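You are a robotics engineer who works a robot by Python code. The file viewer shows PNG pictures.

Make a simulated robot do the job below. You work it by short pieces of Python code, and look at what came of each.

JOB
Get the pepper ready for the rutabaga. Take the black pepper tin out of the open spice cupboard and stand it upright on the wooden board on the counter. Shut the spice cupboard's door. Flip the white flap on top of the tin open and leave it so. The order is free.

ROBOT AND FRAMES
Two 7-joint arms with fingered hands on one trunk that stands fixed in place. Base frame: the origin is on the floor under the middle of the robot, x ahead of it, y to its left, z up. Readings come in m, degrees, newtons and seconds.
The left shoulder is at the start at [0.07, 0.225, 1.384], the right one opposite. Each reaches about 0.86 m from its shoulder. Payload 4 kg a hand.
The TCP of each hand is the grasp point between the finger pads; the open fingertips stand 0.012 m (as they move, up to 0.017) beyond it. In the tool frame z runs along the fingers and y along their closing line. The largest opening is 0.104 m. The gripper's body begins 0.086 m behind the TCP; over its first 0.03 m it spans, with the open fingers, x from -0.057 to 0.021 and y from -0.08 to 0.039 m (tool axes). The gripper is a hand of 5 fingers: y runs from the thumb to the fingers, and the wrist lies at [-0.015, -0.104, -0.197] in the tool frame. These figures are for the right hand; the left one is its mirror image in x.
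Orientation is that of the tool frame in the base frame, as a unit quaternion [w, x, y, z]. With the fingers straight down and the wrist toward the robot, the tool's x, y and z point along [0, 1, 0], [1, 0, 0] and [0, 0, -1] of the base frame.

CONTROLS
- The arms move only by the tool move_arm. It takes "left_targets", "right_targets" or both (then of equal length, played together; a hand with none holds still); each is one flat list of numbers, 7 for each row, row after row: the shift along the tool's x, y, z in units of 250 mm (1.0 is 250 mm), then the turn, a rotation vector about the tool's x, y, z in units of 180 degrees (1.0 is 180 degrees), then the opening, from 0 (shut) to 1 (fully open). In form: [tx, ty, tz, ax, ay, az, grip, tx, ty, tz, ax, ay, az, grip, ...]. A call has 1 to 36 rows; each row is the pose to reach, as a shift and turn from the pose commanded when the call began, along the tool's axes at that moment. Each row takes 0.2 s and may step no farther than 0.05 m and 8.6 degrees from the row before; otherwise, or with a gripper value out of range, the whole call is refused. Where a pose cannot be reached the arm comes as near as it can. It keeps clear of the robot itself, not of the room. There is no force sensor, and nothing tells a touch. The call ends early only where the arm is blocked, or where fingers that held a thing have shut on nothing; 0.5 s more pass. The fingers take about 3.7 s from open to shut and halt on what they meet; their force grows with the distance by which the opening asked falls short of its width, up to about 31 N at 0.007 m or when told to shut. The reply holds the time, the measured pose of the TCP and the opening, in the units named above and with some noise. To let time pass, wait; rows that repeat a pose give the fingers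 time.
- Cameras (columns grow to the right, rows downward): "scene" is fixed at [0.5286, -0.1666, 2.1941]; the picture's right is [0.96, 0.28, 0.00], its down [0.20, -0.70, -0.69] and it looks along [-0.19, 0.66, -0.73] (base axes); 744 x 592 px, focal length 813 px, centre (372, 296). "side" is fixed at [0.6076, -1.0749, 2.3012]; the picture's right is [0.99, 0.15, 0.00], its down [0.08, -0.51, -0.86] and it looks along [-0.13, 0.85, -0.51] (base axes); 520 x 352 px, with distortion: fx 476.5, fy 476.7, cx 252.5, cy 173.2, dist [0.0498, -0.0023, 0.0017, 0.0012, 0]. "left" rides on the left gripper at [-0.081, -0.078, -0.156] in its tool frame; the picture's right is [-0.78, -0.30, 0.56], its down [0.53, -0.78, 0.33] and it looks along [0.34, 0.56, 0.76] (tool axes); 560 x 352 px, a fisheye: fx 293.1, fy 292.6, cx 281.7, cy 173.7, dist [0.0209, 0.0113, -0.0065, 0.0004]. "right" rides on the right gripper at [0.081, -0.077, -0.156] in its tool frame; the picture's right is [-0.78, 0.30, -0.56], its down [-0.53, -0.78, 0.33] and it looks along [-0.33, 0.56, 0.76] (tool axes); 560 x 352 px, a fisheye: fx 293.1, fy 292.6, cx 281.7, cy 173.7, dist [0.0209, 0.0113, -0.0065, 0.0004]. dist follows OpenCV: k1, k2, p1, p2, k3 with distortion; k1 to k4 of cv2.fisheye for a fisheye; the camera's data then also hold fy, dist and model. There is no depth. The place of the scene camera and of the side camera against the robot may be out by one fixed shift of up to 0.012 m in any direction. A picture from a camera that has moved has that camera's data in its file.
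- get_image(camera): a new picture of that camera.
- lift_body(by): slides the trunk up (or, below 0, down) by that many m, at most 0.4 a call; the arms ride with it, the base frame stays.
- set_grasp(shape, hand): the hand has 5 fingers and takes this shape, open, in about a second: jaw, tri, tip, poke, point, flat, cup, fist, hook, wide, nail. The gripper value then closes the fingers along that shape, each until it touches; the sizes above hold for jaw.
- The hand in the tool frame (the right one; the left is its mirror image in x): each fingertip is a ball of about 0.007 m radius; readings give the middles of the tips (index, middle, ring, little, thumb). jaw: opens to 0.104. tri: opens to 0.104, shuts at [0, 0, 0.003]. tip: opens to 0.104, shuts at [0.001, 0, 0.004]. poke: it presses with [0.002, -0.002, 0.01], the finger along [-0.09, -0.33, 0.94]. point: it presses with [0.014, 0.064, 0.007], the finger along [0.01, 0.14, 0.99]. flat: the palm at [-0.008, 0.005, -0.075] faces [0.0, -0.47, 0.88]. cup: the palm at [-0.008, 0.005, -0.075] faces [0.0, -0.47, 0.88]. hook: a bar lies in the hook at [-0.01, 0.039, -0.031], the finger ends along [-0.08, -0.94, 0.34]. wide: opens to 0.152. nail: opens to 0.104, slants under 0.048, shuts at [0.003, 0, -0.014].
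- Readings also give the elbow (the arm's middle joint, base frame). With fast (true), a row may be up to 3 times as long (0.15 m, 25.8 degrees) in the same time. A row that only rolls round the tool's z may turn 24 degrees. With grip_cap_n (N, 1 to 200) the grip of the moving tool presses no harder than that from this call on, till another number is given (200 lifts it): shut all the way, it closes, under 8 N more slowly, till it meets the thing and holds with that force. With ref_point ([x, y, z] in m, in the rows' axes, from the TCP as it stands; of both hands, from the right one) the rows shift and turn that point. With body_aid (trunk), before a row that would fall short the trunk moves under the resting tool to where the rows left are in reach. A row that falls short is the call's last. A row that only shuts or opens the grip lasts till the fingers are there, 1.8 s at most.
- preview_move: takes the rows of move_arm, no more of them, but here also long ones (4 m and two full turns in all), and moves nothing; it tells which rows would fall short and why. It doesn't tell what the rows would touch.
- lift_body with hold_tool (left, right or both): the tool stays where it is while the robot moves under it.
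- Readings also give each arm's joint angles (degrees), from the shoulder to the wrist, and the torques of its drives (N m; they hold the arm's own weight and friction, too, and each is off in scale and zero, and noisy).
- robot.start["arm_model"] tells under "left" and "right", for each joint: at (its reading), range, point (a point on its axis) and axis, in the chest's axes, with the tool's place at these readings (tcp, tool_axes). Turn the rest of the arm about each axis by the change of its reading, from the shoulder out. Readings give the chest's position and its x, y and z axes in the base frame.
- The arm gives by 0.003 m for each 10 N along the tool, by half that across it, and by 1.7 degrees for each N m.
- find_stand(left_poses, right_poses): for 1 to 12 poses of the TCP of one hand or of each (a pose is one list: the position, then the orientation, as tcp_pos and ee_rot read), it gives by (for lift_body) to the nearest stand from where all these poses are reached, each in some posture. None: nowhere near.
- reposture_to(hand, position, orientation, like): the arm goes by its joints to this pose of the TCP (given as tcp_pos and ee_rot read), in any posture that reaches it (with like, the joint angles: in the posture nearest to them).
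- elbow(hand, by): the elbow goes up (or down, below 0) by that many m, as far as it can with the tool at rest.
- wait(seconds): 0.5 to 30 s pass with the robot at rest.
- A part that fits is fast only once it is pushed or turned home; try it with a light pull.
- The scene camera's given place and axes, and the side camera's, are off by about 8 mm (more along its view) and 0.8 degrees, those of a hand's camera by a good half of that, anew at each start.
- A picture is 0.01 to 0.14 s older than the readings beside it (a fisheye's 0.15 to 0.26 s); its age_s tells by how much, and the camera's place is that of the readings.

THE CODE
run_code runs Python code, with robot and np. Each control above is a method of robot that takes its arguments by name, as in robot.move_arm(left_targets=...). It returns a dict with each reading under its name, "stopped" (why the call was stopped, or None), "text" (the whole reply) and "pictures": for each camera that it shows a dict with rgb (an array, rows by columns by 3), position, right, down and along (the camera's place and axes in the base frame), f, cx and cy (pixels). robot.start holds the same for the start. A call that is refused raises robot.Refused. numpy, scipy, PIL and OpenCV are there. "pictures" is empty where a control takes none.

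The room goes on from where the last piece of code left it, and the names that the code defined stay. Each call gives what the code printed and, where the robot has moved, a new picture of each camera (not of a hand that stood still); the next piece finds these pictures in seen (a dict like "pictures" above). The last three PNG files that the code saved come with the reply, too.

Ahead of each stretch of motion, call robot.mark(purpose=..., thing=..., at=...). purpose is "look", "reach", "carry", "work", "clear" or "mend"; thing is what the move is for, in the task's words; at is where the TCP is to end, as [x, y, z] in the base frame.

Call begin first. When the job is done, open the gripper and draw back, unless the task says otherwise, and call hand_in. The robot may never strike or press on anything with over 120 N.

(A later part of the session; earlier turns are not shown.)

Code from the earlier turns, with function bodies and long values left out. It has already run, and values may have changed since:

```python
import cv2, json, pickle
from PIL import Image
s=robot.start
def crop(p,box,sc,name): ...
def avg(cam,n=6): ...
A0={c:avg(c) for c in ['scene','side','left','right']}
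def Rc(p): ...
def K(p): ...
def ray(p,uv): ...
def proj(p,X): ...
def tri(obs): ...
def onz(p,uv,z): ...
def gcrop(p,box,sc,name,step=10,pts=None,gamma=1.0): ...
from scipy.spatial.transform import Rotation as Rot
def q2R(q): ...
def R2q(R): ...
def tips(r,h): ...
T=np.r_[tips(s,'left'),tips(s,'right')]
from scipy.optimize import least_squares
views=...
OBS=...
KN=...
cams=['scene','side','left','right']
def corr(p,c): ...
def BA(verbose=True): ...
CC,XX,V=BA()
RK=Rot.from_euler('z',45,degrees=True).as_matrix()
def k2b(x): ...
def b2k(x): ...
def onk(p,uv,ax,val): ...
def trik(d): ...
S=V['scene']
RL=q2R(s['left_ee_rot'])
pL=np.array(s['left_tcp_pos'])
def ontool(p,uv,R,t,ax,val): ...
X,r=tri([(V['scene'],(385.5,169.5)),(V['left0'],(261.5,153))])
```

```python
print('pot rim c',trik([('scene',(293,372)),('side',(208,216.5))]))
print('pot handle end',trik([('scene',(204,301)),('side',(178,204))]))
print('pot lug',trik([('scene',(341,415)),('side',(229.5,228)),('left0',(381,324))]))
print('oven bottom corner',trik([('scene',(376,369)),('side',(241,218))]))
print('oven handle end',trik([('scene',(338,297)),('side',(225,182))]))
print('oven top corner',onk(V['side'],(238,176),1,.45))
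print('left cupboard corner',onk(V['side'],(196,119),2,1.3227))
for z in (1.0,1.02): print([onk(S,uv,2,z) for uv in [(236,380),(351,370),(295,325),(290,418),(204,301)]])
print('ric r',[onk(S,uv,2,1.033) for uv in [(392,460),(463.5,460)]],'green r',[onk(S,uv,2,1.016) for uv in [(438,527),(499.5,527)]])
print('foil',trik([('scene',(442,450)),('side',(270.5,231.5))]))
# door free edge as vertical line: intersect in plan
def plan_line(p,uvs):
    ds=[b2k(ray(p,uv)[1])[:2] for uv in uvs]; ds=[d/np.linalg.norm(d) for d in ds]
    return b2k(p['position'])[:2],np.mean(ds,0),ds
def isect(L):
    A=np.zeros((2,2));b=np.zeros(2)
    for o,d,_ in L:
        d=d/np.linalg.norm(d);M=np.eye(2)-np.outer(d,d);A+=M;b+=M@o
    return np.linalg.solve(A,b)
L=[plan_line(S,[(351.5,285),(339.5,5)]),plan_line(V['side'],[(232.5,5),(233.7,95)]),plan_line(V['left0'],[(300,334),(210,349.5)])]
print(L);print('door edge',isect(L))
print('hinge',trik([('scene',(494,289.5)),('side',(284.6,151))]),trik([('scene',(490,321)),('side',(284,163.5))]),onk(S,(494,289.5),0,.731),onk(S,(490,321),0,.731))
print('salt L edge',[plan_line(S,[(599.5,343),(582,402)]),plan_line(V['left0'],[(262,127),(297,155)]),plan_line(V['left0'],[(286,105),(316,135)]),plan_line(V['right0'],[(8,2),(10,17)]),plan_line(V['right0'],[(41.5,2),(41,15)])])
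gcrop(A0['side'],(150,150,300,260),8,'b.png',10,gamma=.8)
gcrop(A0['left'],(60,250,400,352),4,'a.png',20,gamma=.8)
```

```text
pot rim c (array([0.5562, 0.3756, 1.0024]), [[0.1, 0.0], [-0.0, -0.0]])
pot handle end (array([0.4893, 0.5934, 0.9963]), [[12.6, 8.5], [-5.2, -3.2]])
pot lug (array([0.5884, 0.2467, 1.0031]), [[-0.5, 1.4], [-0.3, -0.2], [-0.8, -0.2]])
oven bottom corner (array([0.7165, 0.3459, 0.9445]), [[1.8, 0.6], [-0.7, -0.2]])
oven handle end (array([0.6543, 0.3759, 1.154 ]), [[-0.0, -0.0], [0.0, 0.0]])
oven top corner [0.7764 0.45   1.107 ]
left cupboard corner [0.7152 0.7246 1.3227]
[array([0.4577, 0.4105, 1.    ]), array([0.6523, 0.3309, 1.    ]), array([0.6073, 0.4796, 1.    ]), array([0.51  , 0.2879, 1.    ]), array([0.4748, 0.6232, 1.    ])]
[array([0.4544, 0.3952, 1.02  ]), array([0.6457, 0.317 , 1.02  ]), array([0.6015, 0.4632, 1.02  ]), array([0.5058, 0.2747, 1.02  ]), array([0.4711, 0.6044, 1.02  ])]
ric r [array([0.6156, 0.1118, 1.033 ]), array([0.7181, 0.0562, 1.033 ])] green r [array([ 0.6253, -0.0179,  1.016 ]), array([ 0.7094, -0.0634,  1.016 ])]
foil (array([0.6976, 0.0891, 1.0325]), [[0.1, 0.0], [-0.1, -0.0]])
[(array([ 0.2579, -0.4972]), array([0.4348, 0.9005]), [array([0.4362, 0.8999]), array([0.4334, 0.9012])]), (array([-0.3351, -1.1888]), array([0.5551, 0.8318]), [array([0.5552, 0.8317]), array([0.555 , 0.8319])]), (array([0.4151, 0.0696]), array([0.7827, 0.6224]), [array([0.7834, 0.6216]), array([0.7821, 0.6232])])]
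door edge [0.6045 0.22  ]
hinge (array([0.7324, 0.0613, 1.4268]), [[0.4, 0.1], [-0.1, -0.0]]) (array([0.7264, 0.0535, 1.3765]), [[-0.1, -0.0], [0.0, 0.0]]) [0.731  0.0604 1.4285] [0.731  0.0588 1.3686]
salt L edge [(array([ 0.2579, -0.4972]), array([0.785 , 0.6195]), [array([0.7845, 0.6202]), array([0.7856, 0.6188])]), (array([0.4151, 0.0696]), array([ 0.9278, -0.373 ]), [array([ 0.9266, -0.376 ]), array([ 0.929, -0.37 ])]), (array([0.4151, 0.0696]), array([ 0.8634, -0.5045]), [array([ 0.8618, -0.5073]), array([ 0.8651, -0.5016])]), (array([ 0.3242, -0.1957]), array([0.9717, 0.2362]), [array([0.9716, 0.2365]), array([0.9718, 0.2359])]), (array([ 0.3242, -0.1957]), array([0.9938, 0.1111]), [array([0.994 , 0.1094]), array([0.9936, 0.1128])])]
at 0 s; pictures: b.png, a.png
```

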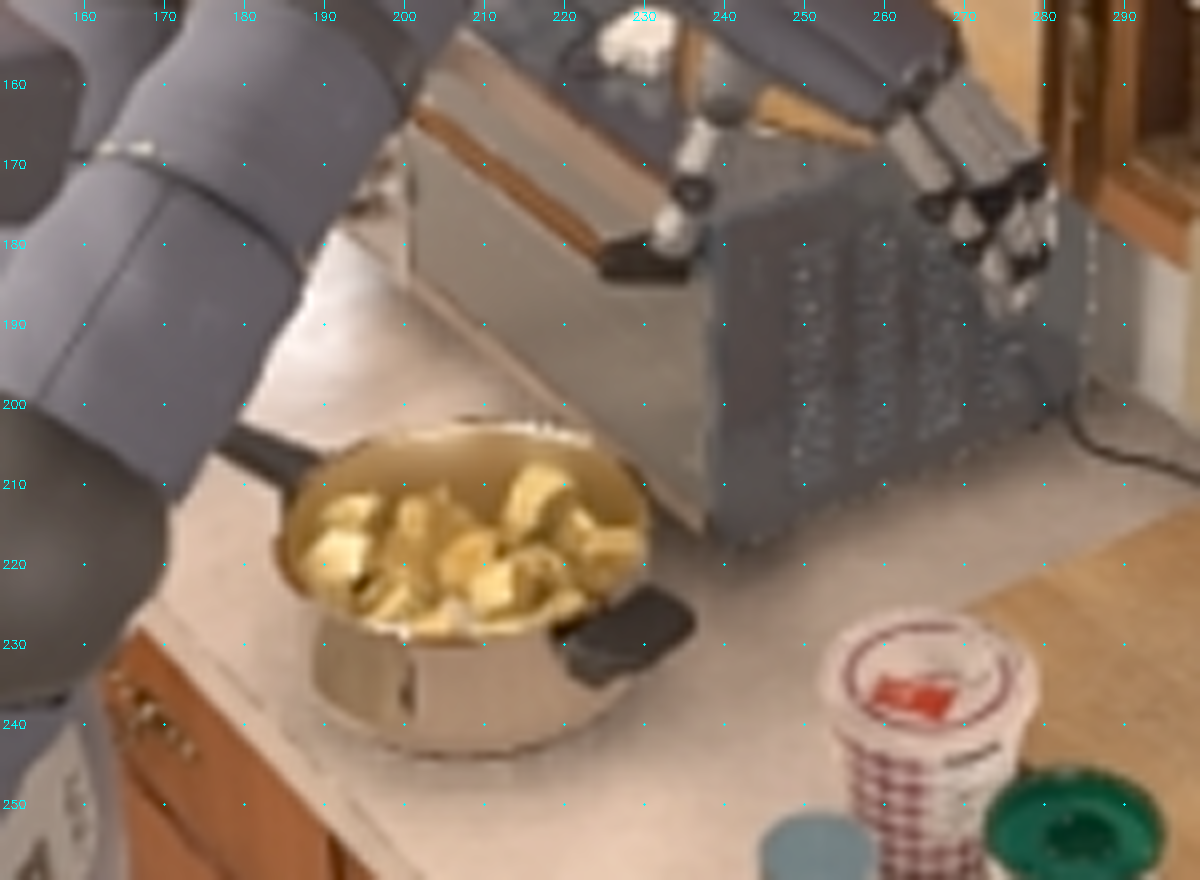

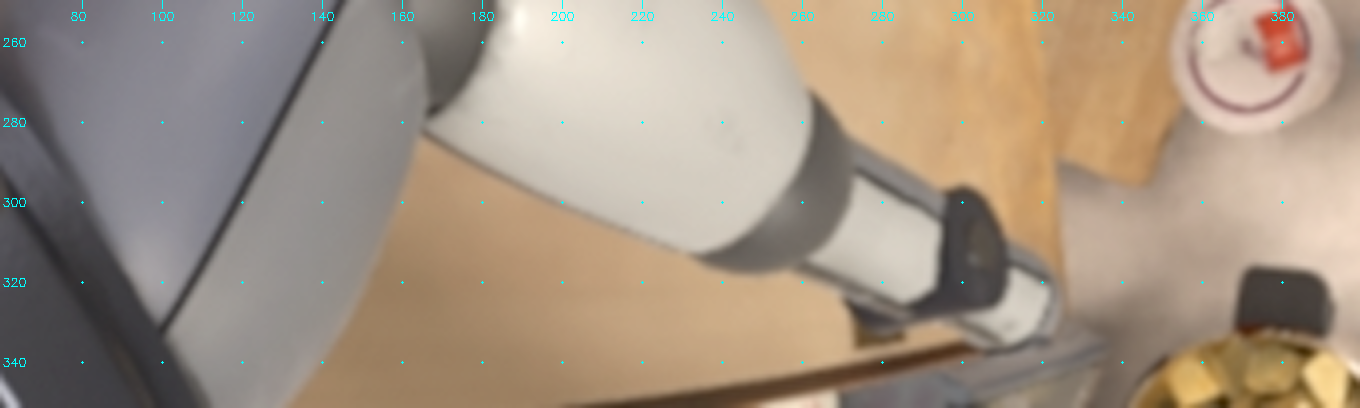

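```python
AM=s['arm_model']
chest=np.array([0,0,1.384])
def fk(h,q,ch=None):
    m=AM[h]; R=np.eye(3); t=np.zeros(3); pts=[]
    for i in range(7):
        p=np.array(m['point'][i]); a=np.array(m['axis'][i]); a=a/np.linalg.norm(a)
        pts.append(R@p+t)
        Ri=Rot.from_rotvec(a*np.radians(q[i]-m['at'][i])).as_matrix()
        t=R@(p-Ri@p)+t; R=R@Ri
    c=chest if ch is None else ch
    return R@np.array(m['tcp'])+t+c, R@np.array(m['tool_axes']).T, np.array(pts)+c
def ik(h,p,R,q0,w=1e-4):
    rg=np.array(AM[h]['range'])
    def f(q):
        P,Q,_=fk(h,q); return np.r_[P-p,.2*Rot.from_matrix(Q@R.T).as_rotvec(),w*np.radians(q-q0)*10]
    o=least_squares(f,np.clip(q0,rg[:,0]+.1,rg[:,1]-.1),bounds=(rg[:,0],rg[:,1]))
    return o.x,np.linalg.norm(o.fun[:6])
def seg(a,b,ra,rb,n=5): return [np.r_[np.array(a)*(1-t)+np.array(b)*t,ra*(1-t)+rb*t] for t in np.linspace(0,1,n)]
def handmodel(op,h='left'):
    d=(0.104-op)/2; P={}
    F={'index':[(-.011,.028,-.076),(-.008,.045,-.037),(-.006,.053,-.012),(-.006,.059,.003)],
       'middle':[(.010,.031,-.078),(.012,.0635,-.039),(.012,.0645,-.010),(.011,.059,.004)],
       'ring':[(.029,.027,-.080),(.029,.058,-.043),(.0285,.062,-.015),(.028,.060,0)],
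       'little':[(.047,.02,-.085),(.045,.043,-.054),(.044,.052,-.033),(.043,.057,-.019)]}
    for n,J in F.items():
        J=np.array(J); J[:,1]-=d*np.array([0,.3 if n!='index' else -.1,.75,1]); r=[.011,.0095,.008,.007]
        P[n]=np.array(sum([seg(J[i],J[i+1],r[i],r[i+1]) for i in range(3)],[]))
    J=np.array([(-.004,-.036,-.095),(-.003,-.042,-.068),(-.002,-.048,-.043),(-.001,-.055,-.018),(0,-.0595,.002)]); J[:,1]+=d*np.array([0,.2,.4,.75,1]); r=[.013,.0155,.011,.0095,.008]
    P['thumb']=np.array(sum([seg(J[i],J[i+1],r[i],r[i+1]) for i in range(4)],[]))
    P['palm']=np.array(sum([seg((x0,-.05,-.125),(x1,.022,-.084),.017,.014) for x0,x1 in [(-.003,-.009),(.015,.016),(.033,.044)]],[]))
    W=np.array([.015,-.104,-.197]); ax=np.array([0,.6,.8])
    P['wrist']=np.array(seg(W,W+.065*ax,.05,.045,4))
    P['cam']=np.array(seg((-.086,-.086,-.167),(-.03,-.075,-.155),.026,.012,4))
    if h=='right':
        for n in P: P[n][:,0]*=-1
    return P
def sbox(lo,hi,r=0):
    lo=np.array(lo);hi=np.array(hi);c=(lo+hi)/2;e=(hi-lo)/2-r
    def f(X):
        q=np.abs(X-c)-e; return np.linalg.norm(np.maximum(q,0),axis=1)+np.minimum(q.max(1),0)-r
    return f
def scyl(c,r,z0,z1):
    def f(X):
        q=np.c_[np.linalg.norm(X[:,:2]-c,axis=1)-r,np.abs(X[:,2]-(z0+z1)/2)-(z1-z0)/2]; return np.linalg.norm(np.maximum(q,0),axis=1)+np.minimum(q.max(1),0)
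    return f
HG=np.array([.731,.060])
def sdoor(ang):
    a=np.radians(270-ang); e=np.array([np.cos(a),np.sin(a)]); n=np.array([e[1],-e[0]])
    b=sbox((0,-.006,1.333),(.215,.015,2.2))
    return lambda X:b(np.c_[(X[:,:2]-HG)@e,(X[:,:2]-HG)@n,X[:,2]])
ROOM={'frameL':sbox((.736,.0435,1.32),(.755,.07,2.2)),'wallL':sbox((.75,.055,1.32),(1.05,.07,2.2)),
'frameR':sbox((.736,-.18,1.32),(.755,-.155,2.2)),'floor':sbox((.736,-.18,1.322),(1.05,.07,1.346)),
'shelf':sbox((.773,-.17,1.538),(1.05,.06,1.558)),'salt':scyl((.789,-.1135),.0305,1.345,1.487),'catch':sbox((.742,-.16,1.483),(.757,-.131,1.525)),
'hood':sbox((.5126,-.9,1.46),(1.05,-.267,1.72)),'cupR':sbox((.715,-.9,1.68),(1.05,-.18,2.3)),'door':sdoor(143),
'counter':sbox((.433,-.9,0),(1.05,1.5,.916)),'board':sbox((.742,-.131,.9),(.989,.223,.936)),
'ric':scyl((.6686,.0863),.06,.9,1.048),'green':scyl((.6665,-.041),.049,.9,1.018),'blue':scyl((.571,.052),.034,.9,.985),
'pot':scyl((.556,.3756),.106,.9,1.02),'lug':scyl((.588,.247),.035,.99,1.01),'oven':sbox((.65,.34,.9),(1.05,.8,1.2))}
TIN={'tin':sbox((.7745,-.0545,1.30),(.816,.027,1.445),.005),'lid':sbox((.7725,-.0567,1.438),(.818,.0294,1.449))}
def Rleft(yaw,pitch,roll=0):  # kitchen frame
    R0=np.array([[0,0,-1.],[0,1,0],[1,0,0]]).T
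    return Rot.from_euler('ZYX',[yaw,pitch,roll],degrees=True).as_matrix()@R0
def clear(p,R,op,obs,h='left',top=4,HM=None):
    out=[]
    for n,A in (HM or handmodel(op,h)).items():
        X=A[:,:3]@R.T+p
        for o,f in obs.items(): out.append((round(float((f(X)-A[:,3]).min()),4),n,o))
    return sorted(out)[:top]
for pitch in (10,20,30):
  for yaw in (10,14,18,22):
    R=Rleft(yaw,pitch)
    for u in (.793,.797):
        best=max(((clear(np.array([u,v,1.412]),R,op,{**ROOM,**TIN},top=1)[0][0],v,op) for v in np.arange(-.022,-.010,.001) for op in (.092,.096,.1)))
        p=np.array([u,best[1],1.412]); H=handmodel(.085)
        print(pitch,yaw,u,np.round(best,4),'tips u-c',[round((R@H[n][-1,:3]+p)[0]-.7953,3) for n in ['index','middle','ring','little','thumb']],clear(p,R,best[2],ROOM,top=3))
```

```text
10 10 0.793 [-0.0035 -0.019   0.1   ] tips u-c [np.float64(-0.007), np.float64(-0.009), np.float64(-0.016), np.float64(-0.036), np.float64(0.008)] [(-0.0035, 'middle', 'frameL'), (-0.001, 'thumb', 'salt'), (0.0, 'ring', 'frameL')]
10 10 0.797 [-0.0039 -0.018   0.1   ] tips u-c [np.float64(-0.003), np.float64(-0.005), np.float64(-0.012), np.float64(-0.032), np.float64(0.012)] [(-0.0038, 'middle', 'frameL'), (-0.0002, 'thumb', 'salt'), (0.0005, 'ring', 'frameL')]
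10 14 0.793 [-0.002 -0.017  0.096] tips u-c [np.float64(-0.01), np.float64(-0.012), np.float64(-0.019), np.float64(-0.039), np.float64(0.012)] [(-0.002, 'middle', 'frameL'), (0.0012, 'ring', 'frameL'), (0.0018, 'thumb', 'salt')]
10 14 0.797 [-0.003 -0.017  0.1  ] tips u-c [np.float64(-0.006), np.float64(-0.008), np.float64(-0.015), np.float64(-0.035), np.float64(0.016)] [(-0.0028, 'middle', 'frameL'), (0.0001, 'thumb', 'salt'), (0.0008, 'ring', 'frameL')]
10 18 0.793 [-0.001 -0.017  0.096] tips u-c [np.float64(-0.014), np.float64(-0.016), np.float64(-0.023), np.float64(-0.042), np.float64(0.015)] [(-0.0006, 'middle', 'frameL'), (0.0008, 'thumb', 'salt'), (0.0025, 'ring', 'frameL')]
10 18 0.797 [-0.0014 -0.016   0.1   ] tips u-c [np.float64(-0.01), np.float64(-0.012), np.float64(-0.019), np.float64(-0.038), np.float64(0.019)] [(-0.0013, 'middle', 'frameL'), (-0.0001, 'thumb', 'salt'), (0.0013, 'ring', 'frameL')]
10 22 0.793 [-0.    -0.016  0.096] tips u-c [np.float64(-0.017), np.float64(-0.019), np.float64(-0.026), np.float64(-0.044), np.float64(0.018)] [(-0.0, 'middle', 'frameL'), (0.0002, 'thumb', 'salt'), (0.0038, 'ring', 'frameL')]
10 22 0.797 [-0.0008 -0.014   0.096 ] tips u-c [np.float64(-0.013), np.float64(-0.015), np.float64(-0.022), np.float64(-0.04), np.float64(0.022)] [(-0.0008, 'middle', 'frameL'), (0.0013, 'thumb', 'salt'), (0.0023, 'ring', 'frameL')]
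20 10 0.793 [-0.0037 -0.019   0.1   ] tips u-c [np.float64(-0.006), np.float64(-0.011), np.float64(-0.021), np.float64(-0.043), np.float64(0.008)] [(-0.0035, 'middle', 'frameL'), (-0.0009, 'thumb', 'salt'), (0.0001, 'ring', 'frameL')]
20 10 0.797 [-0.0046 -0.018   0.1   ] tips u-c [np.float64(-0.002), np.float64(-0.007), np.float64(-0.017), np.float64(-0.039), np.float64(0.012)] [(-0.0037, 'middle', 'frameL'), (-0.0002, 'ring', 'frameL'), (-0.0001, 'thumb', 'salt')]
20 14 0.793 [-0.0022 -0.018   0.1   ] tips u-c [np.float64(-0.01), np.float64(-0.014), np.float64(-0.024), np.float64(-0.045), np.float64(0.012)] [(-0.0022, 'middle', 'frameL'), (-0.0004, 'thumb', 'salt'), (0.0006, 'ring', 'frameL')]
20 14 0.797 [-0.0034 -0.017   0.1   ] tips u-c [np.float64(-0.006), np.float64(-0.01), np.float64(-0.02), np.float64(-0.041), np.float64(0.016)] [(-0.0028, 'middle', 'frameL'), (0.0003, 'thumb', 'salt'), (0.0007, 'ring', 'frameL')]
20 18 0.793 [-0.0012 -0.018   0.1   ] tips u-c [np.float64(-0.013), np.float64(-0.018), np.float64(-0.027), np.float64(-0.048), np.float64(0.015)] [(-0.0012, 'thumb', 'salt'), (-0.0005, 'middle', 'frameL'), (0.0031, 'ring', 'frameL')]
20 18 0.797 [-0.0021 -0.014   0.096 ] tips u-c [np.float64(-0.009), np.float64(-0.014), np.float64(-0.023), np.float64(-0.044), np.float64(0.019)] [(-0.0021, 'middle', 'frameL'), (0.0008, 'ring', 'frameL'), (0.0034, 'thumb', 'salt')]
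20 22 0.793 [-0.0001 -0.016   0.096 ] tips u-c [np.float64(-0.016), np.float64(-0.021), np.float64(-0.03), np.float64(-0.05), np.float64(0.018)] [(-0.0001, 'middle', 'frameL'), (0.0005, 'thumb', 'salt'), (0.005, 'ring', 'frameL')]
20 22 0.797 [-0.0007 -0.015   0.1   ] tips u-c [np.float64(-0.012), np.float64(-0.017), np.float64(-0.026), np.float64(-0.046), np.float64(0.022)] [(-0.0007, 'middle', 'frameL'), (-0.0002, 'thumb', 'salt'), (0.002, 'cam', 'frameR')]
30 10 0.793 [-0.0041 -0.019   0.1   ] tips u-c [np.float64(-0.005), np.float64(-0.013), np.float64(-0.025), np.float64(-0.048), np.float64(0.008)] [(-0.0035, 'middle', 'frameL'), (-0.0008, 'thumb', 'salt'), (-0.0003, 'ring', 'frameL')]
30 10 0.797 [-0.0048 -0.017   0.1   ] tips u-c [np.float64(-0.001), np.float64(-0.009), np.float64(-0.021), np.float64(-0.044), np.float64(0.012)] [(-0.0048, 'middle', 'frameL'), (-0.0009, 'ring', 'frameL'), (0.0013, 'thumb', 'salt')]
30 14 0.793 [-0.0028 -0.018   0.1   ] tips u-c [np.float64(-0.009), np.float64(-0.016), np.float64(-0.028), np.float64(-0.051), np.float64(0.011)] [(-0.0024, 'middle', 'frameL'), (-0.0001, 'thumb', 'salt'), (0.0014, 'ring', 'frameL')]
30 14 0.797 [-0.0037 -0.015   0.096 ] tips u-c [np.float64(-0.005), np.float64(-0.012), np.float64(-0.024), np.float64(-0.047), np.float64(0.015)] [(-0.0037, 'middle', 'frameL'), (-0.0001, 'ring', 'frameL'), (0.0041, 'thumb', 'salt')]
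30 18 0.793 [-0.0013 -0.017   0.1   ] tips u-c [np.float64(-0.012), np.float64(-0.02), np.float64(-0.031), np.float64(-0.053), np.float64(0.015)] [(-0.0013, 'middle', 'frameL'), (0.0002, 'thumb', 'salt'), (0.002, 'cam', 'frameR')]
30 18 0.797 [-0.0025 -0.014   0.096 ] tips u-c [np.float64(-0.008), np.float64(-0.016), np.float64(-0.027), np.float64(-0.049), np.float64(0.019)] [(-0.0023, 'middle', 'frameL'), (0.0018, 'ring', 'frameL'), (0.0032, 'cam', 'frameR')]
30 22 0.793 [-0.0014 -0.013   0.092 ] tips u-c [np.float64(-0.016), np.float64(-0.023), np.float64(-0.034), np.float64(-0.055), np.float64(0.018)] [(-0.0014, 'middle', 'frameL'), (-0.0013, 'cam', 'frameR'), (0.0047, 'thumb', 'salt')]
30 22 0.797 [-0.0018 -0.013   0.096 ] tips u-c [np.float64(-0.012), np.float64(-0.019), np.float64(-0.03), np.float64(-0.051), np.float64(0.022)] [(-0.0018, 'cam', 'frameR'), (-0.0012, 'middle', 'frameL'), (0.0012, 'wrist', 'catch')]
at 0 s; pictures: none, as the robot has not moved
```

```python
_hm=handmodel
def handmodel(op,h='left'):
    P=_hm(op,'left')
    W=np.array([.015,-.104,-.197]); ax=np.array([0,.6,.8])
    P['wrist']=np.array(seg(W,W+.06*ax,.038,.034,4))
    P['cam']=np.array(seg((-.085,-.085,-.166),(-.02,-.078,-.16),.022,.010,4))
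    if h=='right':
        for n in P: P[n][:,0]*=-1
    return P
def overlay(p,items,box,sc,name,gamma=.7,lines=None):
    a=p['rgb'][box[1]:box[3],box[0]:box[2]]; a=(255*(a/255.)**gamma).astype(np.uint8)
    im=cv2.resize(a,None,fx=sc,fy=sc,interpolation=cv2.INTER_CUBIC)
    px=lambda uv:(int((uv[0]-box[0]+.5)*sc),int((uv[1]-box[1]+.5)*sc))
    for X,r in items:
        cv2.circle(im,px(proj(p,X)[0]),int(r/np.linalg.norm(X-p['position'])*p['f']*sc),(0,255,0),1)
    for a_,b_ in (lines or []):
        pts=proj(p,np.linspace(a_,b_,8)); cv2.polylines(im,[np.array([px(q) for q in pts])],False,(0,255,255),1)
    Image.fromarray(im).save(name)
H=handmodel(.104)
overlay(S,[(RL@a[:3]+pL,a[3]) for n in H for a in H[n][::2]]+[(RL@H['wrist'][-1,:3]+pL,.034)],(150,0,440,200),4,'a.png')
def Rflip(yaw,pitch,roll=0): return Rleft(yaw,pitch,180+roll)
for pitch in (25,35,45):
  for yaw in (0,4,8,12):
    R=Rflip(yaw,pitch)
    for u in (.786,.790):
        best=max(((clear(np.array([u,v,1.378]),R,op,{**ROOM,**TIN},top=1)[0][0],v,op) for v in np.arange(-.020,-.008,.001) for op in (.088,.091,.094,.097)))
        p=np.array([u,best[1],1.378]); H=handmodel(.083)
        print(pitch,yaw,u,np.round(best,4),np.array([(R@H[n][-1,:3]+p)[0]-.7953 for n in ['index','middle','ring','little','thumb']]).round(3),clear(p,R,best[2],ROOM,top=4))
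```

```text
25 0 0.786 [-0.0011 -0.016   0.094 ] [-0.009 -0.001  0.003 -0.008 -0.007] [(-0.0011, 'middle', 'salt'), (0.001, 'ring', 'salt'), (0.001, 'thumb', 'frameL'), (0.0061, 'index', 'salt')]
25 0 0.79 [-0.0026 -0.017   0.094 ] [-0.005  0.003  0.007 -0.004 -0.003] [(-0.0026, 'middle', 'salt'), (-0.0002, 'ring', 'salt'), (0.0026, 'thumb', 'frameL'), (0.005, 'index', 'salt')]
25 4 0.786 [-0.0019 -0.016   0.094 ] [-0.006  0.002  0.006 -0.005 -0.011] [(-0.0018, 'middle', 'salt'), (0.0008, 'ring', 'salt'), (0.0025, 'thumb', 'frameL'), (0.0062, 'index', 'salt')]
25 4 0.79 [-0.0029 -0.017   0.091 ] [-0.002  0.006  0.01  -0.001 -0.007] [(-0.0027, 'middle', 'salt'), (0.0005, 'ring', 'salt'), (0.005, 'thumb', 'frameL'), (0.0069, 'index', 'salt')]
25 8 0.786 [-0.0025 -0.017   0.088 ] [-0.002  0.006  0.009 -0.002 -0.014] [(-0.0025, 'middle', 'salt'), (0.0011, 'ring', 'salt'), (0.0064, 'thumb', 'frameL'), (0.0087, 'index', 'salt')]
25 8 0.79 [-0.0035 -0.017   0.088 ] [ 0.002  0.01   0.013  0.002 -0.01 ] [(-0.0035, 'middle', 'salt'), (0.0004, 'ring', 'salt'), (0.0074, 'thumb', 'frameL'), (0.009, 'index', 'salt')]
25 12 0.786 [-0.0034 -0.015   0.091 ] [ 0.001  0.009  0.013  0.001 -0.018] [(-0.0032, 'middle', 'salt'), (0.0011, 'ring', 'salt'), (0.0041, 'thumb', 'frameL'), (0.0098, 'thumb', 'wallL')]
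25 12 0.79 [-0.0043 -0.014   0.094 ] [ 0.005  0.013  0.017  0.005 -0.014] [(-0.0041, 'middle', 'salt'), (0.0006, 'ring', 'salt'), (0.0037, 'thumb', 'frameL'), (0.0073, 'thumb', 'wallL')]
35 0 0.786 [-0.0042 -0.019   0.091 ] [-0.01   0.     0.007 -0.    -0.008] [(-0.0034, 'middle', 'salt'), (-0.0011, 'ring', 'salt'), (0.0047, 'index', 'salt'), (0.0053, 'thumb', 'frameL')]
35 0 0.79 [-0.0053 -0.02    0.091 ] [-0.006  0.004  0.011  0.004 -0.004] [(-0.0049, 'middle', 'salt'), (-0.0022, 'ring', 'salt'), (0.0035, 'index', 'salt'), (0.0067, 'little', 'salt')]
35 4 0.786 [-0.0045 -0.019   0.091 ] [-0.007  0.004  0.01   0.003 -0.011] [(-0.0043, 'middle', 'salt'), (-0.0012, 'ring', 'salt'), (0.0046, 'index', 'salt'), (0.0065, 'thumb', 'frameL')]
35 4 0.79 [-0.0052 -0.019   0.091 ] [-0.003  0.008  0.014  0.007 -0.007] [(-0.0052, 'middle', 'salt'), (-0.0016, 'ring', 'salt'), (0.0047, 'index', 'salt'), (0.0074, 'thumb', 'frameL')]
35 8 0.786 [-0.0049 -0.019   0.088 ] [-0.004  0.007  0.013  0.006 -0.014] [(-0.0049, 'middle', 'salt'), (-0.0012, 'ring', 'salt'), (0.0065, 'index', 'salt'), (0.0084, 'thumb', 'frameL')]
35 8 0.79 [-0.0072 -0.019   0.091 ] [ 0.     0.011  0.017  0.01  -0.01 ] [(-0.0069, 'middle', 'salt'), (-0.0025, 'ring', 'salt'), (0.0055, 'index', 'salt'), (0.0087, 'thumb', 'frameL')]
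35 12 0.786 [-0.0062 -0.018   0.088 ] [-0.     0.01   0.017  0.009 -0.018] [(-0.0061, 'middle', 'salt'), (-0.0015, 'ring', 'salt'), (0.0081, 'index', 'salt'), (0.0082, 'thumb', 'frameL')]
35 12 0.79 [-0.0079 -0.018   0.088 ] [ 0.004  0.014  0.021  0.013 -0.014] [(-0.0076, 'middle', 'salt'), (-0.0023, 'ring', 'salt'), (0.0077, 'index', 'salt'), (0.0096, 'thumb', 'frameL')]
45 0 0.786 [-0.0052 -0.02    0.091 ] [-0.011  0.001  0.01   0.008 -0.008] [(-0.0048, 'middle', 'salt'), (-0.0022, 'ring', 'salt'), (-0.001, 'wrist', 'door'), (0.0032, 'palm', 'frameL')]
45 0 0.79 [-0.0057 -0.019   0.094 ] [-0.007  0.005  0.014  0.012 -0.004] [(-0.0053, 'middle', 'salt'), (-0.0048, 'wrist', 'door'), (-0.0021, 'ring', 'salt'), (-0.0003, 'palm', 'frameL')]
45 4 0.786 [-0.0055 -0.02    0.088 ] [-0.008  0.005  0.014  0.011 -0.011] [(-0.0052, 'middle', 'salt'), (-0.0018, 'ring', 'salt'), (0.005, 'index', 'salt'), (0.0067, 'wrist', 'door')]
45 4 0.79 [-0.0059 -0.019   0.091 ] [-0.004  0.009  0.018  0.015 -0.007] [(-0.0059, 'middle', 'salt'), (-0.0018, 'ring', 'salt'), (0.0029, 'wrist', 'door'), (0.0046, 'index', 'salt')]
45 8 0.786 [-0.0061 -0.019   0.088 ] [-0.005  0.008  0.017  0.014 -0.015] [(-0.0059, 'middle', 'salt'), (-0.0016, 'ring', 'salt'), (0.0062, 'index', 'salt'), (0.0088, 'thumb', 'frameL')]
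45 8 0.79 [-0.0068 -0.017   0.097 ] [-0.001  0.012  0.021  0.018 -0.011] [(-0.0067, 'middle', 'salt'), (-0.0013, 'ring', 'salt'), (0.0043, 'index', 'salt'), (0.0055, 'thumb', 'frameL')]
45 12 0.786 [-0.0072 -0.018   0.088 ] [-0.001  0.011  0.02   0.017 -0.018] [(-0.007, 'middle', 'salt'), (-0.0009, 'ring', 'salt'), (0.0079, 'index', 'salt'), (0.0086, 'thumb', 'frameL')]
45 12 0.79 [-0.0077 -0.017   0.091 ] [ 0.003  0.015  0.024  0.021 -0.014] [(-0.0073, 'middle', 'salt'), (-0.0003, 'ring', 'salt'), (0.0079, 'index', 'salt'), (0.008, 'thumb', 'frameL')]
at 0 s; pictures: a.png
```

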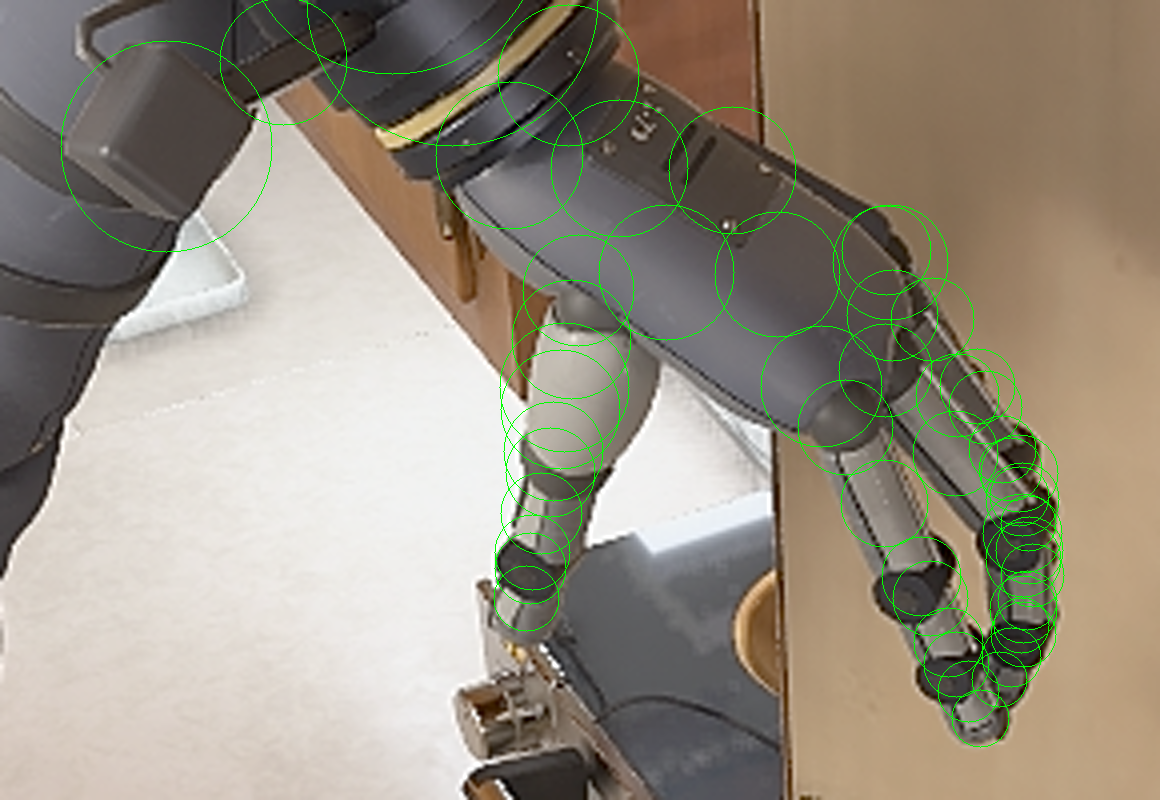

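```python
from scipy.spatial.transform import Slerp, RotationSpline
from scipy.interpolate import CubicSpline, PchipInterpolator
Rdown=np.array([[0,1,0],[1,0,0],[0,0,-1.]]).T
CMD={'left':[b2k([0.3178,0.4246,1.699]),RK.T@Rdown,1.0],'right':[b2k([0.4411,0.0128,1.6203]),RK.T@Rdown,1.0]}
def ease(n,a=.25):
    t=np.linspace(0,1,401); v=np.minimum(1,np.minimum(t,1-t)/a+.08); S_=np.cumsum(v); S_=(S_-S_[0])/(S_[-1]-S_[0])
    return np.interp(np.arange(1,n+1)/n,t,S_)
def path(start,wps,n=None,dp=.04,da=7.5,ts=None):
    W=[start]+wps
    P=np.array([w[0] for w in W]); Rs=Rot.from_matrix([w[1] for w in W]); G=np.array([w[2] for w in W])
    if ts is None:
        c=np.maximum(np.linalg.norm(np.diff(P,axis=0),axis=1)/dp,np.degrees((Rs[1:]*Rs[:-1].inv()).magnitude())/da)+1e-6
        ts=np.r_[0,np.cumsum(c)]; ts/=ts[-1]
    fp=PchipInterpolator(ts,P); fg=PchipInterpolator(ts,G)
    rv=(Rs*Rs[-1].inv()).as_rotvec(); fr=PchipInterpolator(ts,rv)
    for m in ([n] if n else range(1,80)):
        e=np.r_[0,ease(m)]; pp=fp(e); rr=Rot.from_rotvec(fr(e))*Rs[-1]
        if np.linalg.norm(np.diff(pp,axis=0),axis=1).max()<=dp and np.degrees((rr[1:]*rr[:-1].inv()).magnitude()).max()<=da: break
    return [(pp[i],rr[i].as_matrix(),float(np.clip(fg(e[i]),0,1))) for i in range(1,m+1)]
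def rows(h,poses):
    p0,R0,_=CMD[h]; out=[]
    for p,R,g in poses: out+=list(R0.T@(p-p0)/.25)+list(Rot.from_matrix(R0.T@R).as_rotvec()/np.pi)+[g]
    return [float(x) for x in out]
def meas(r,h): return b2k(r[h+'_tcp_pos']),RK.T@q2R(r[h+'_ee_rot'])
LAST=s
def report(r,hs=('left','right')):
    print('t',r['time_s'],'stopped',r['stopped'],'chest',r['chest position'])
    for h in hs:
        p,R=meas(r,h); print(h,'k',p,'err',p-CMD[h][0],np.degrees(Rot.from_matrix(R@CMD[h][1].T).as_rotvec()).round(2),'open',r[h+'_opening'],'\n  q',r[h+'_joint angles'],'tq',r[h+'_joint torques'],'elbow k',b2k(r[h+'_elbow']),'\n  tips',r[h+'_fingertips'])
def go(left=None,right=None,**kw):
    global LAST
    a={}
    if left: a['left_targets']=rows('left',left)
    if right: a['right_targets']=rows('right',right)
    r=robot.move_arm(**a,**kw)
    if left: CMD['left']=list(left[-1])
    if right: CMD['right']=list(right[-1])
    LAST=r; report(r,[h for h,x in (('left',left),('right',right)) if x])
    if r['stopped']: print(r['text'])
    return r
def prev(left=None,right=None):
    a={}
    if left: a['left_targets']=rows('left',left)
    if right: a['right_targets']=rows('right',right)
    print(robot.preview_move(**a)['text'])
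def armspheres(h,q):
    J=b2k(fk(h,q)[2]); return np.array(seg(J[1],J[3],.05,.045,6)+seg(J[3],J[5],.045,.038,7))
def sim(h,poses,q0,obs,every=3,HM=None):
    q=np.array(q0,float)
    for i,(p,R,g) in enumerate(poses):
        q,e=ik(h,k2b(p),RK@R,q); A=armspheres(h,q)
        ca=min((round(float((f(A[:,:3])-A[:,3]).min()),3),o) for o,f in obs.items())
        if i%every==0 or i==len(poses)-1: print(i,p.round(3),q.round(0),'e%.3f'%e,'elb',A[6,:3].round(2),clear(p,R,g*.104,obs,h,top=1,HM=HM),ca)
    return q
PRE=(np.array([.725,-.033,1.425]),Rleft(14,20),.094/.104)
pa=path(CMD['left'],[(np.array([.60,-.02,1.51]),(Slerp([0,1],Rot.from_matrix([CMD['left'][1],PRE[1]]))(.68)).as_matrix(),.094/.104),PRE])
print(len(pa))
qpre=sim('left',pa,s['left_joint angles'],{**ROOM,**TIN})
prev(left=pa)
```

```text
27
0 [0.525 0.074 1.697] [  11.  138.   33.   62.  129. -106.    4.] e0.000 elb [0.34 0.28 1.64] [(0.0891, 'palm', 'door')] (0.116, 'door')
3 [0.526 0.061 1.679] [ 17. 135.  31.  75. 125. -98.  17.] e0.000 elb [0.33 0.31 1.62] [(0.0917, 'little', 'door')] (0.138, 'door')
6 [0.533 0.038 1.643] [ 27. 131.  25.  95. 113. -86.  43.] e0.000 elb [0.32 0.34 1.59] [(0.0935, 'little', 'door')] (0.178, 'door')
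9 [0.546 0.016 1.604] [ 32. 132.  18. 114.  98. -79.  75.] e0.000 elb [0.31 0.35 1.58] [(0.0954, 'little', 'door')] (0.21, 'door')
12 [ 0.566 -0.003  1.565] [ 27. 137.  15. 126.  83. -80. 111.] e0.000 elb [0.3  0.33 1.61] [(0.0968, 'ring', 'door')] (0.228, 'door')
15 [ 0.589 -0.016  1.527] [ 13. 146.  15. 131.  75. -88. 148.] e0.000 elb [0.31 0.27 1.66] [(0.0932, 'ring', 'door')] (0.231, 'door')
18 [ 0.621 -0.025  1.488] [ -13.  138.   31.  126.   67. -114.  172.] e0.000 elb [0.41 0.21 1.62] [(0.0817, 'index', 'door')] (0.141, 'door')
21 [ 0.675 -0.031  1.452] [ -27.  134.   36.  109.   62. -115.  172.] e0.048 elb [0.46 0.18 1.59] [(0.0508, 'index', 'door')] (0.101, 'door')
24 [ 0.715 -0.033  1.43 ] [ -39.  135.   42.   93.   61. -115.  172.] e0.072 elb [0.48 0.15 1.56] [(0.0281, 'index', 'frameL')] (0.084, 'hood')
26 [ 0.725 -0.033  1.425] [ -42.  137.   43.   87.   61. -115.  172.] e0.076 elb [0.49 0.14 1.56] [(0.018, 'thumb', 'salt')] (0.074, 'hood')
left hand would fall short: row 20, 21, 22, 23, 24, 25, 26, 27 (row 20: joint 6, 7 at its end (1 is at the shoulder); short by 0.018 m and 6.0 degrees; another posture of the arm reaches the last pose; with body_aid the robot looks for a place from which the rows are in reach)
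left fingertips at the last pose, as now bent (base frame): [[0.489, 0.523, 1.43], [0.486, 0.519, 1.413], [0.48, 0.512, 1.399], [0.471, 0.49, 1.391], [0.588, 0.46, 1.425]]
at 0 s; pictures: scene, side
```

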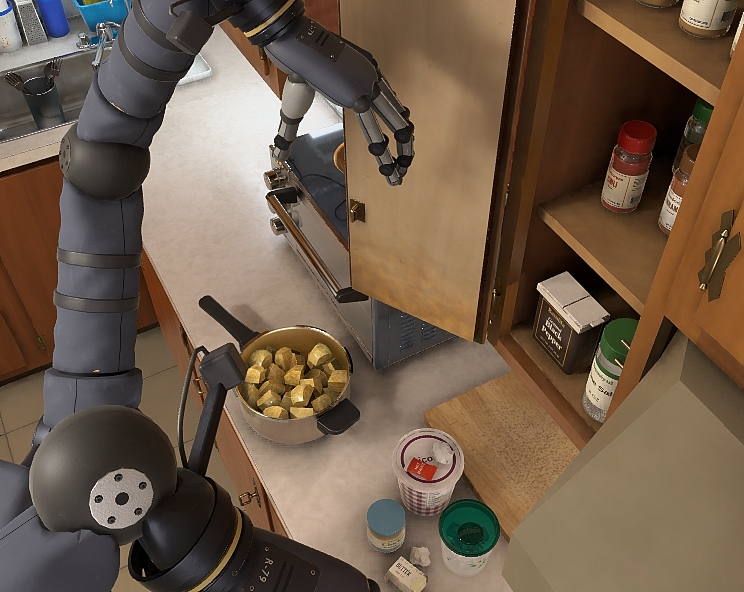

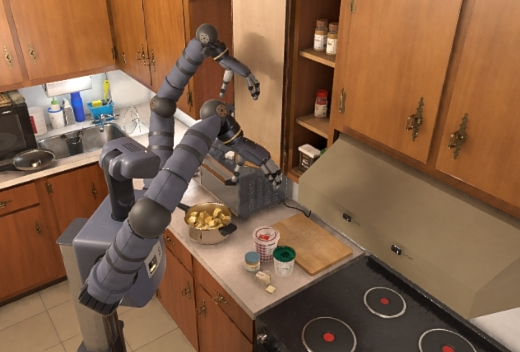

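```python
def postures(h,p,R,N=40,seed=0):
    rg=np.array(AM[h]['range']); rs=np.random.RandomState(seed); out=[]
    for i in range(N):
        q,e=ik(h,k2b(p),RK@R,rs.uniform(rg[:,0],rg[:,1]),w=1e-5)
        if e<1e-3: out.append((min((q-rg[:,0]).min(),(rg[:,1]-q).min()),q))
    out.sort(key=lambda a:-a[0]); return out
for name,p,R in [('grasp',[.798,-.02,1.411],Rleft(8,20)),('pre',[.70,-.033,1.425],Rleft(14,20)),('place',[.83,.12,1.0],Rleft(-50,20)),('flipgrasp',[.787,-.016,1.378],Rflip(4,25))]:
    print(name)
    for m,q in postures('left',np.array(p),R)[:12]: print('  ',round(m),q.round(0),b2k(fk('left',q)[2][3]).round(2))
```

```text
grasp
   26 [ 59.   4.  15.  86. -79. -89. 111.] [ 0.43 -0.08  1.23]
   25 [ 59.   2.  17.  86. -81. -87. 111.] [ 0.43 -0.08  1.23]
   25 [ 59.   2.  17.  86.  99.  87. -69.] [ 0.43 -0.08  1.23]
   19 [ 61.  -4.  24.  86.  92.  80. -69.] [ 0.41 -0.11  1.24]
   17 [ 63.  -6.  27.  86.  89.  77. -69.] [ 0.4  -0.12  1.25]
   12 [ 65. -11.  34.  86. -97. -72. 111.] [ 0.39 -0.14  1.26]
   6 [  57.   24.   -8.   86.  -56. -109.  120.] [0.49 0.02 1.24]
   6 [ 71. -17.  45.  86.  73.  63. -67.] [ 0.36 -0.17  1.29]
   5 [ 71. -18.  46.  86.  72.  62. -67.] [ 0.36 -0.17  1.3 ]
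   2 [123. -21. 126.  86. -29.  41.  -4.] [ 0.32 -0.16  1.54]
   1 [  59.   30.  -15.   86.  -48. -114.  124.] [0.5  0.04 1.25]
   1 [ -51.  134.   43.   86.   52. -112. -171.] [0.51 0.13 1.53]
pre
   16 [ 56.  -3.   8.  98. -92. -99. 106.] [ 0.4  -0.1   1.21]
   14 [  55.   -1.    6.   98.  -90. -101.  106.] [ 0.41 -0.09  1.21]
   12 [  55.    0.    5.   98.  -89. -103.  106.] [ 0.41 -0.09  1.21]
   12 [ 55.   0.   5.  98.  92. 103. -74.] [ 0.41 -0.09  1.21]
   11 [ 58. -12.  17.  98.  80.  89. -73.] [ 0.36 -0.14  1.23]
   10 [ 58. -13.  18.  98.  80.  88. -73.] [ 0.36 -0.14  1.23]
   8 [  58.  -15.   20.   98. -102.  -86.  107.] [ 0.35 -0.15  1.23]
   1 [  55.   11.   -5.   98.  -79. -114.  107.] [ 0.45 -0.04  1.22]
   0 [ 55.  12.  -6.  98. 102. 115. -73.] [ 0.45 -0.04  1.22]
   0 [  55.   12.   -6.   98.  -78. -115.  107.] [ 0.45 -0.04  1.22]
   0 [ 55.  12.  -6.  98. 102. 115. -73.] [ 0.45 -0.04  1.22]
   0 [  55.   12.   -6.   98.  -78. -115.  107.] [ 0.45 -0.04  1.22]
place
   57 [ -9.  35.  25.  72.  12.  -7. 102.] [0.33 0.26 1.12]
   49 [ -3.  26.  37.  72.  50. -14.  49.] [0.32 0.22 1.09]
   48 [  42.   76.  -99.   72.  -45.  -45. -122.] [0.48 0.29 1.31]
   47 [ -1.  24.  39.  72.  52. -15.  44.] [0.32 0.21 1.09]
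   46 [  27.   76.  -79.   72.  -47.  -42. -126.] [0.47 0.3  1.3 ]
   39 [-10.  38.  20.  72. -14.  -8. 133.] [0.34 0.28 1.13]
   39 [  8.  16.  54.  72.  55. -26.  22.] [0.32 0.14 1.08]
   36 [-14.  50.   5.  72. 128.  16.  10.] [0.37 0.31 1.18]
   36 [ -1.  71. -39.  72. 128.  35.  44.] [0.44 0.32 1.27]
   35 [  -2.   71.  -37.   72.  -52.  -34. -137.] [0.43 0.32 1.26]
   34 [ 15.  11.  64.  72.  53. -33.  11.] [0.33 0.1  1.08]
   34 [  52.   75. -113.   72.  -43.  -47. -120.] [0.48 0.28 1.32]
flipgrasp
   37 [ 52.  91. -36. 107.  57. -44. -35.] [0.45 0.33 1.39]
   37 [ 51.  91. -36. 107.  57. -44. -35.] [0.45 0.33 1.39]
   36 [ 28.  60.  13. 108.  48. -70. -58.] [0.48 0.25 1.25]
   36 [ 19.  78.   7. 108.  55. -55. -45.] [0.47 0.31 1.33]
   36 [ 16.  82.   7. 108.  56. -51. -42.] [0.46 0.32 1.35]
   36 [ 10. 110. -10. 108.  55. -26. -15.] [0.43 0.33 1.5 ]
   36 [ -5.  89.  22. 108.  57. -45. -37.] [0.45 0.33 1.38]
   29 [  31.   55.   16.  108. -135.   74.  117.] [0.48 0.22 1.23]
   28 [  91.   91.  -75.  107. -123.   44.  144.] [0.45 0.33 1.39]
   27 [  72.   91.  -55.  107. -123.   44.  145.] [0.45 0.33 1.39]
   26 [ 41.  34.  25. 108.  32. -89. -81.] [0.48 0.11 1.19]
   25 [ 43.  32.  27. 108.  30. -90. -84.] [0.48 0.1  1.19]
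at 0 s; pictures: none, as the robot has not moved
```

```python
def spheres_obs(A): return lambda X:(np.linalg.norm(X[:,None]-A[None,:,:3],axis=2)-A[None,:,3]).min(1)
def allsph(h,q,op=.104):
    p,R,_=fk(h,q); A=np.concatenate(list(handmodel(op,h).values())); A=np.c_[b2k(A[:,:3]@R.T+p),A[:,3]]
    return np.r_[A,armspheres(h,q)]
RA={'rightarm':spheres_obs(allsph('right',s['right_joint angles']))}
def jsim(h,q0,q1,obs,n=11):
    p0=fk(h,q0)[0];p1=fk(h,q1)[0]
    for t in np.linspace(0,1,n):
        q=np.array(q0)*(1-t)+np.array(q1)*t; p,R,J=fk(h,q); e=(p1-p0)/np.linalg.norm(p1-p0); A=armspheres(h,q)
        print(round(t,1),b2k(p).round(3),'dev %.2f'%np.linalg.norm(np.cross(p-p0,e)),clear(b2k(p),RK.T@R,.104,obs,h,top=1),min((round(float((f(A[:,:3])-A[:,3]).min()),3),o) for o,f in obs.items()))
q0=np.array(s['left_joint angles'])
for tgt,R in [([.66,-.03,1.46],Rleft(-5,25)),([.62,-.03,1.48],Rleft(-20,25))]:
  for like in ([57,0,10,95,-88,-98,108],[57,0,10,95,92,98,-72]):
    q1,e=ik('left',k2b(tgt),RK@R,np.array(like,float)); print(tgt,q1.round(0),e)
    jsim('left',q0,q1,{**ROOM,**RA})
out=[]
for yaw in (0,-15,-30,-45):
    R=Rleft(yaw,25)
    for u in (.80,.83,.86):
        for v in (-.05,0,.05,.1,.15):
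            p=np.array([u,v,.936+.06]); W=p+R@[.015,-.104,-.197]
            out.append((clear(p,R,.104,{k:f for k,f in ROOM.items() if k not in('board','counter')},top=1)[0],yaw,u,v,round(float(np.linalg.norm(W-[.209,.11,1.384])),3)))
for o in sorted(out,reverse=True)[:22]: print(o)
print(clear(np.array([.83,0,.996]),Rleft(0,25),.085,{'b':ROOM['board']}))
```

```text
[0.66, -0.03, 1.46] [  58.   -4.    7.  116.  -79. -100.   79.] 5.0229962657988015e-06
0.0 [0.525 0.076 1.699] dev 0.00 [(0.0885, 'palm', 'door')] (0.113, 'door')
0.1 [0.608 0.157 1.633] dev 0.12 [(-0.0238, 'palm', 'door')] (0.034, 'door')
0.2 [0.676 0.213 1.553] dev 0.21 [(-0.0236, 'wrist', 'door')] (-0.002, 'door')
0.3 [0.732 0.237 1.472] dev 0.27 [(-0.0254, 'cam', 'door')] (-0.013, 'door')
0.4 [0.775 0.229 1.401] dev 0.29 [(-0.0115, 'cam', 'door')] (-0.027, 'door')
0.5 [0.805 0.194 1.353] dev 0.28 [(-0.0298, 'wrist', 'door')] (-0.047, 'door')
0.6 [0.819 0.141 1.332] dev 0.24 [(-0.0427, 'wrist', 'door')] (-0.021, 'door')
0.7 [0.813 0.079 1.34 ] dev 0.18 [(-0.024, 'palm', 'door')] (0.043, 'door')
0.8 [0.784 0.024 1.371] dev 0.12 [(-0.0205, 'ring', 'door')] (0.119, 'door')
0.9 [ 0.732 -0.015  1.416] dev 0.06 [(-0.0111, 'middle', 'frameL')] (0.144, 'hood')
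1.0 [ 0.66 -0.03  1.46] dev 0.00 [(0.0545, 'index', 'door')] (0.118, 'hood')
[0.66, -0.03, 1.46] [  58.   -4.    7.  116.  101.  100. -101.] 5.023855637571618e-06
0.0 [0.525 0.076 1.699] dev 0.00 [(0.0885, 'palm', 'door')] (0.113, 'door')
0.1 [0.613 0.081 1.683] dev 0.07 [(0.0162, 'little', 'door')] (0.034, 'door')
0.2 [0.687 0.079 1.675] dev 0.13 [(-0.0386, 'wrist', 'door')] (-0.002, 'door')
0.3 [0.743 0.074 1.673] dev 0.18 [(-0.024, 'palm', 'door')] (-0.013, 'door')
0.4 [0.779 0.07  1.676] dev 0.22 [(-0.0142, 'index', 'wallL')] (-0.027, 'door')
0.5 [0.797 0.072 1.676] dev 0.23 [(-0.0301, 'wrist', 'door')] (-0.047, 'door')
0.6 [0.798 0.079 1.665] dev 0.23 [(-0.043, 'wrist', 'door')] (-0.021, 'door')
0.7 [0.787 0.083 1.635] dev 0.21 [(-0.0235, 'palm', 'door')] (0.043, 'door')
0.8 [0.763 0.072 1.584] dev 0.17 [(-0.0207, 'little', 'door')] (0.119, 'door')
0.9 [0.723 0.036 1.521] dev 0.10 [(-0.0179, 'middle', 'door')] (0.144, 'hood')
1.0 [ 0.66 -0.03  1.46] dev 0.00 [(0.0545, 'index', 'door')] (0.118, 'hood')
[0.62, -0.03, 1.48] [  61.   -3.    6.  129.  -68. -107.   62.] 7.999646962793794e-06
0.0 [0.525 0.076 1.699] dev 0.00 [(0.0885, 'palm', 'door')] (0.113, 'door')
0.1 [0.601 0.154 1.631] dev 0.12 [(-0.024, 'palm', 'door')] (0.038, 'door')
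0.2 [0.662 0.204 1.552] dev 0.21 [(-0.0296, 'wrist', 'door')] (-0.004, 'door')
0.3 [0.712 0.221 1.475] dev 0.26 [(-0.0294, 'wrist', 'door')] (-0.029, 'door')
0.4 [0.75  0.206 1.413] dev 0.28 [(-0.0362, 'wrist', 'door')] (-0.039, 'door')
0.5 [0.776 0.166 1.374] dev 0.26 [(-0.045, 'wrist', 'door')] (-0.033, 'door')
0.6 [0.785 0.11  1.362] dev 0.22 [(-0.0265, 'palm', 'door')] (0.016, 'door')
0.7 [0.773 0.051 1.377] dev 0.17 [(-0.0222, 'palm', 'door')] (0.08, 'door')
0.8 [0.74  0.003 1.411] dev 0.11 [(-0.0183, 'little', 'door')] (0.152, 'door')
0.9 [ 0.687 -0.025  1.45 ] dev 0.06 [(0.0198, 'middle', 'frameL')] (0.181, 'hood')
1.0 [ 0.62 -0.03  1.48] dev 0.00 [(0.0775, 'index', 'door')] (0.173, 'hood')
[0.62, -0.03, 1.48] [  61.   -3.    6.  129.  112.  107. -118.] 7.998473688889391e-06
0.0 [0.525 0.076 1.699] dev 0.00 [(0.0885, 'palm', 'door')] (0.113, 'door')
0.1 [0.607 0.075 1.683] dev 0.07 [(0.0268, 'little', 'door')] (0.038, 'door')
0.2 [0.672 0.064 1.68 ] dev 0.13 [(-0.0249, 'wrist', 'door')] (-0.004, 'door')
0.3 [0.717 0.053 1.687] dev 0.17 [(-0.0388, 'wrist', 'door')] (-0.029, 'door')
0.4 [0.741 0.049 1.702] dev 0.20 [(-0.0366, 'wrist', 'door')] (-0.039, 'door')
0.5 [0.748 0.058 1.712] dev 0.21 [(-0.0376, 'wrist', 'door')] (-0.033, 'door')
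0.6 [0.743 0.077 1.705] dev 0.21 [(-0.0247, 'palm', 'door')] (0.016, 'door')
0.7 [0.732 0.092 1.672] dev 0.19 [(-0.0206, 'little', 'door')] (0.08, 'door')
0.8 [0.714 0.086 1.614] dev 0.16 [(-0.0196, 'middle', 'door')] (0.152, 'door')
0.9 [0.681 0.045 1.543] dev 0.10 [(-0.0041, 'middle', 'door')] (0.181, 'hood')
1.0 [ 0.62 -0.03  1.48] dev 0.00 [(0.0775, 'index', 'door')] (0.173, 'hood')
((0.0236, 'wrist', 'ric'), -45, 0.86, 0.15, 0.557)
((0.0211, 'wrist', 'lug'), -45, 0.83, 0.15, 0.533)
((0.0178, 'wrist', 'green'), 0, 0.86, -0.05, 0.623)
((0.0143, 'wrist', 'lug'), -45, 0.8, 0.15, 0.51)
((-0.005, 'wrist', 'green'), 0, 0.86, 0, 0.604)
((-0.0055, 'wrist', 'green'), 0, 0.86, 0.05, 0.588)
((-0.006, 'wrist', 'green'), -15, 0.86, -0.05, 0.587)
((-0.0066, 'wrist', 'green'), -15, 0.86, 0, 0.571)
((-0.0066, 'palm', 'green'), -30, 0.86, -0.05, 0.565)
((-0.0072, 'palm', 'green'), 0, 0.83, -0.05, 0.601)
((-0.0112, 'palm', 'green'), 0, 0.83, 0.05, 0.564)
((-0.0121, 'wrist', 'ric'), -45, 0.83, -0.05, 0.534)
((-0.0129, 'wrist', 'ric'), -45, 0.86, -0.05, 0.558)
((-0.0145, 'wrist', 'ric'), -30, 0.8, 0.15, 0.497)
((-0.0155, 'wrist', 'ric'), -30, 0.86, 0, 0.553)
((-0.0161, 'palm', 'green'), -15, 0.83, 0, 0.548)
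((-0.0161, 'palm', 'green'), -30, 0.83, -0.05, 0.542)
((-0.0161, 'palm', 'green'), -45, 0.8, -0.05, 0.511)
((-0.0189, 'wrist', 'ric'), -15, 0.86, 0.05, 0.559)
((-0.0193, 'wrist', 'ric'), -30, 0.83, 0, 0.529)
((-0.02, 'palm', 'green'), 0, 0.83, 0, 0.581)
((-0.0202, 'wrist', 'ric'), 0, 0.86, 0.1, 0.576)
[(0.0221, 'little', 'b'), (0.0276, 'ring', 'b'), (0.0413, 'middle', 'b'), (0.042, 'palm', 'b')]
at 0 s; pictures: none, as the robot has not moved
```

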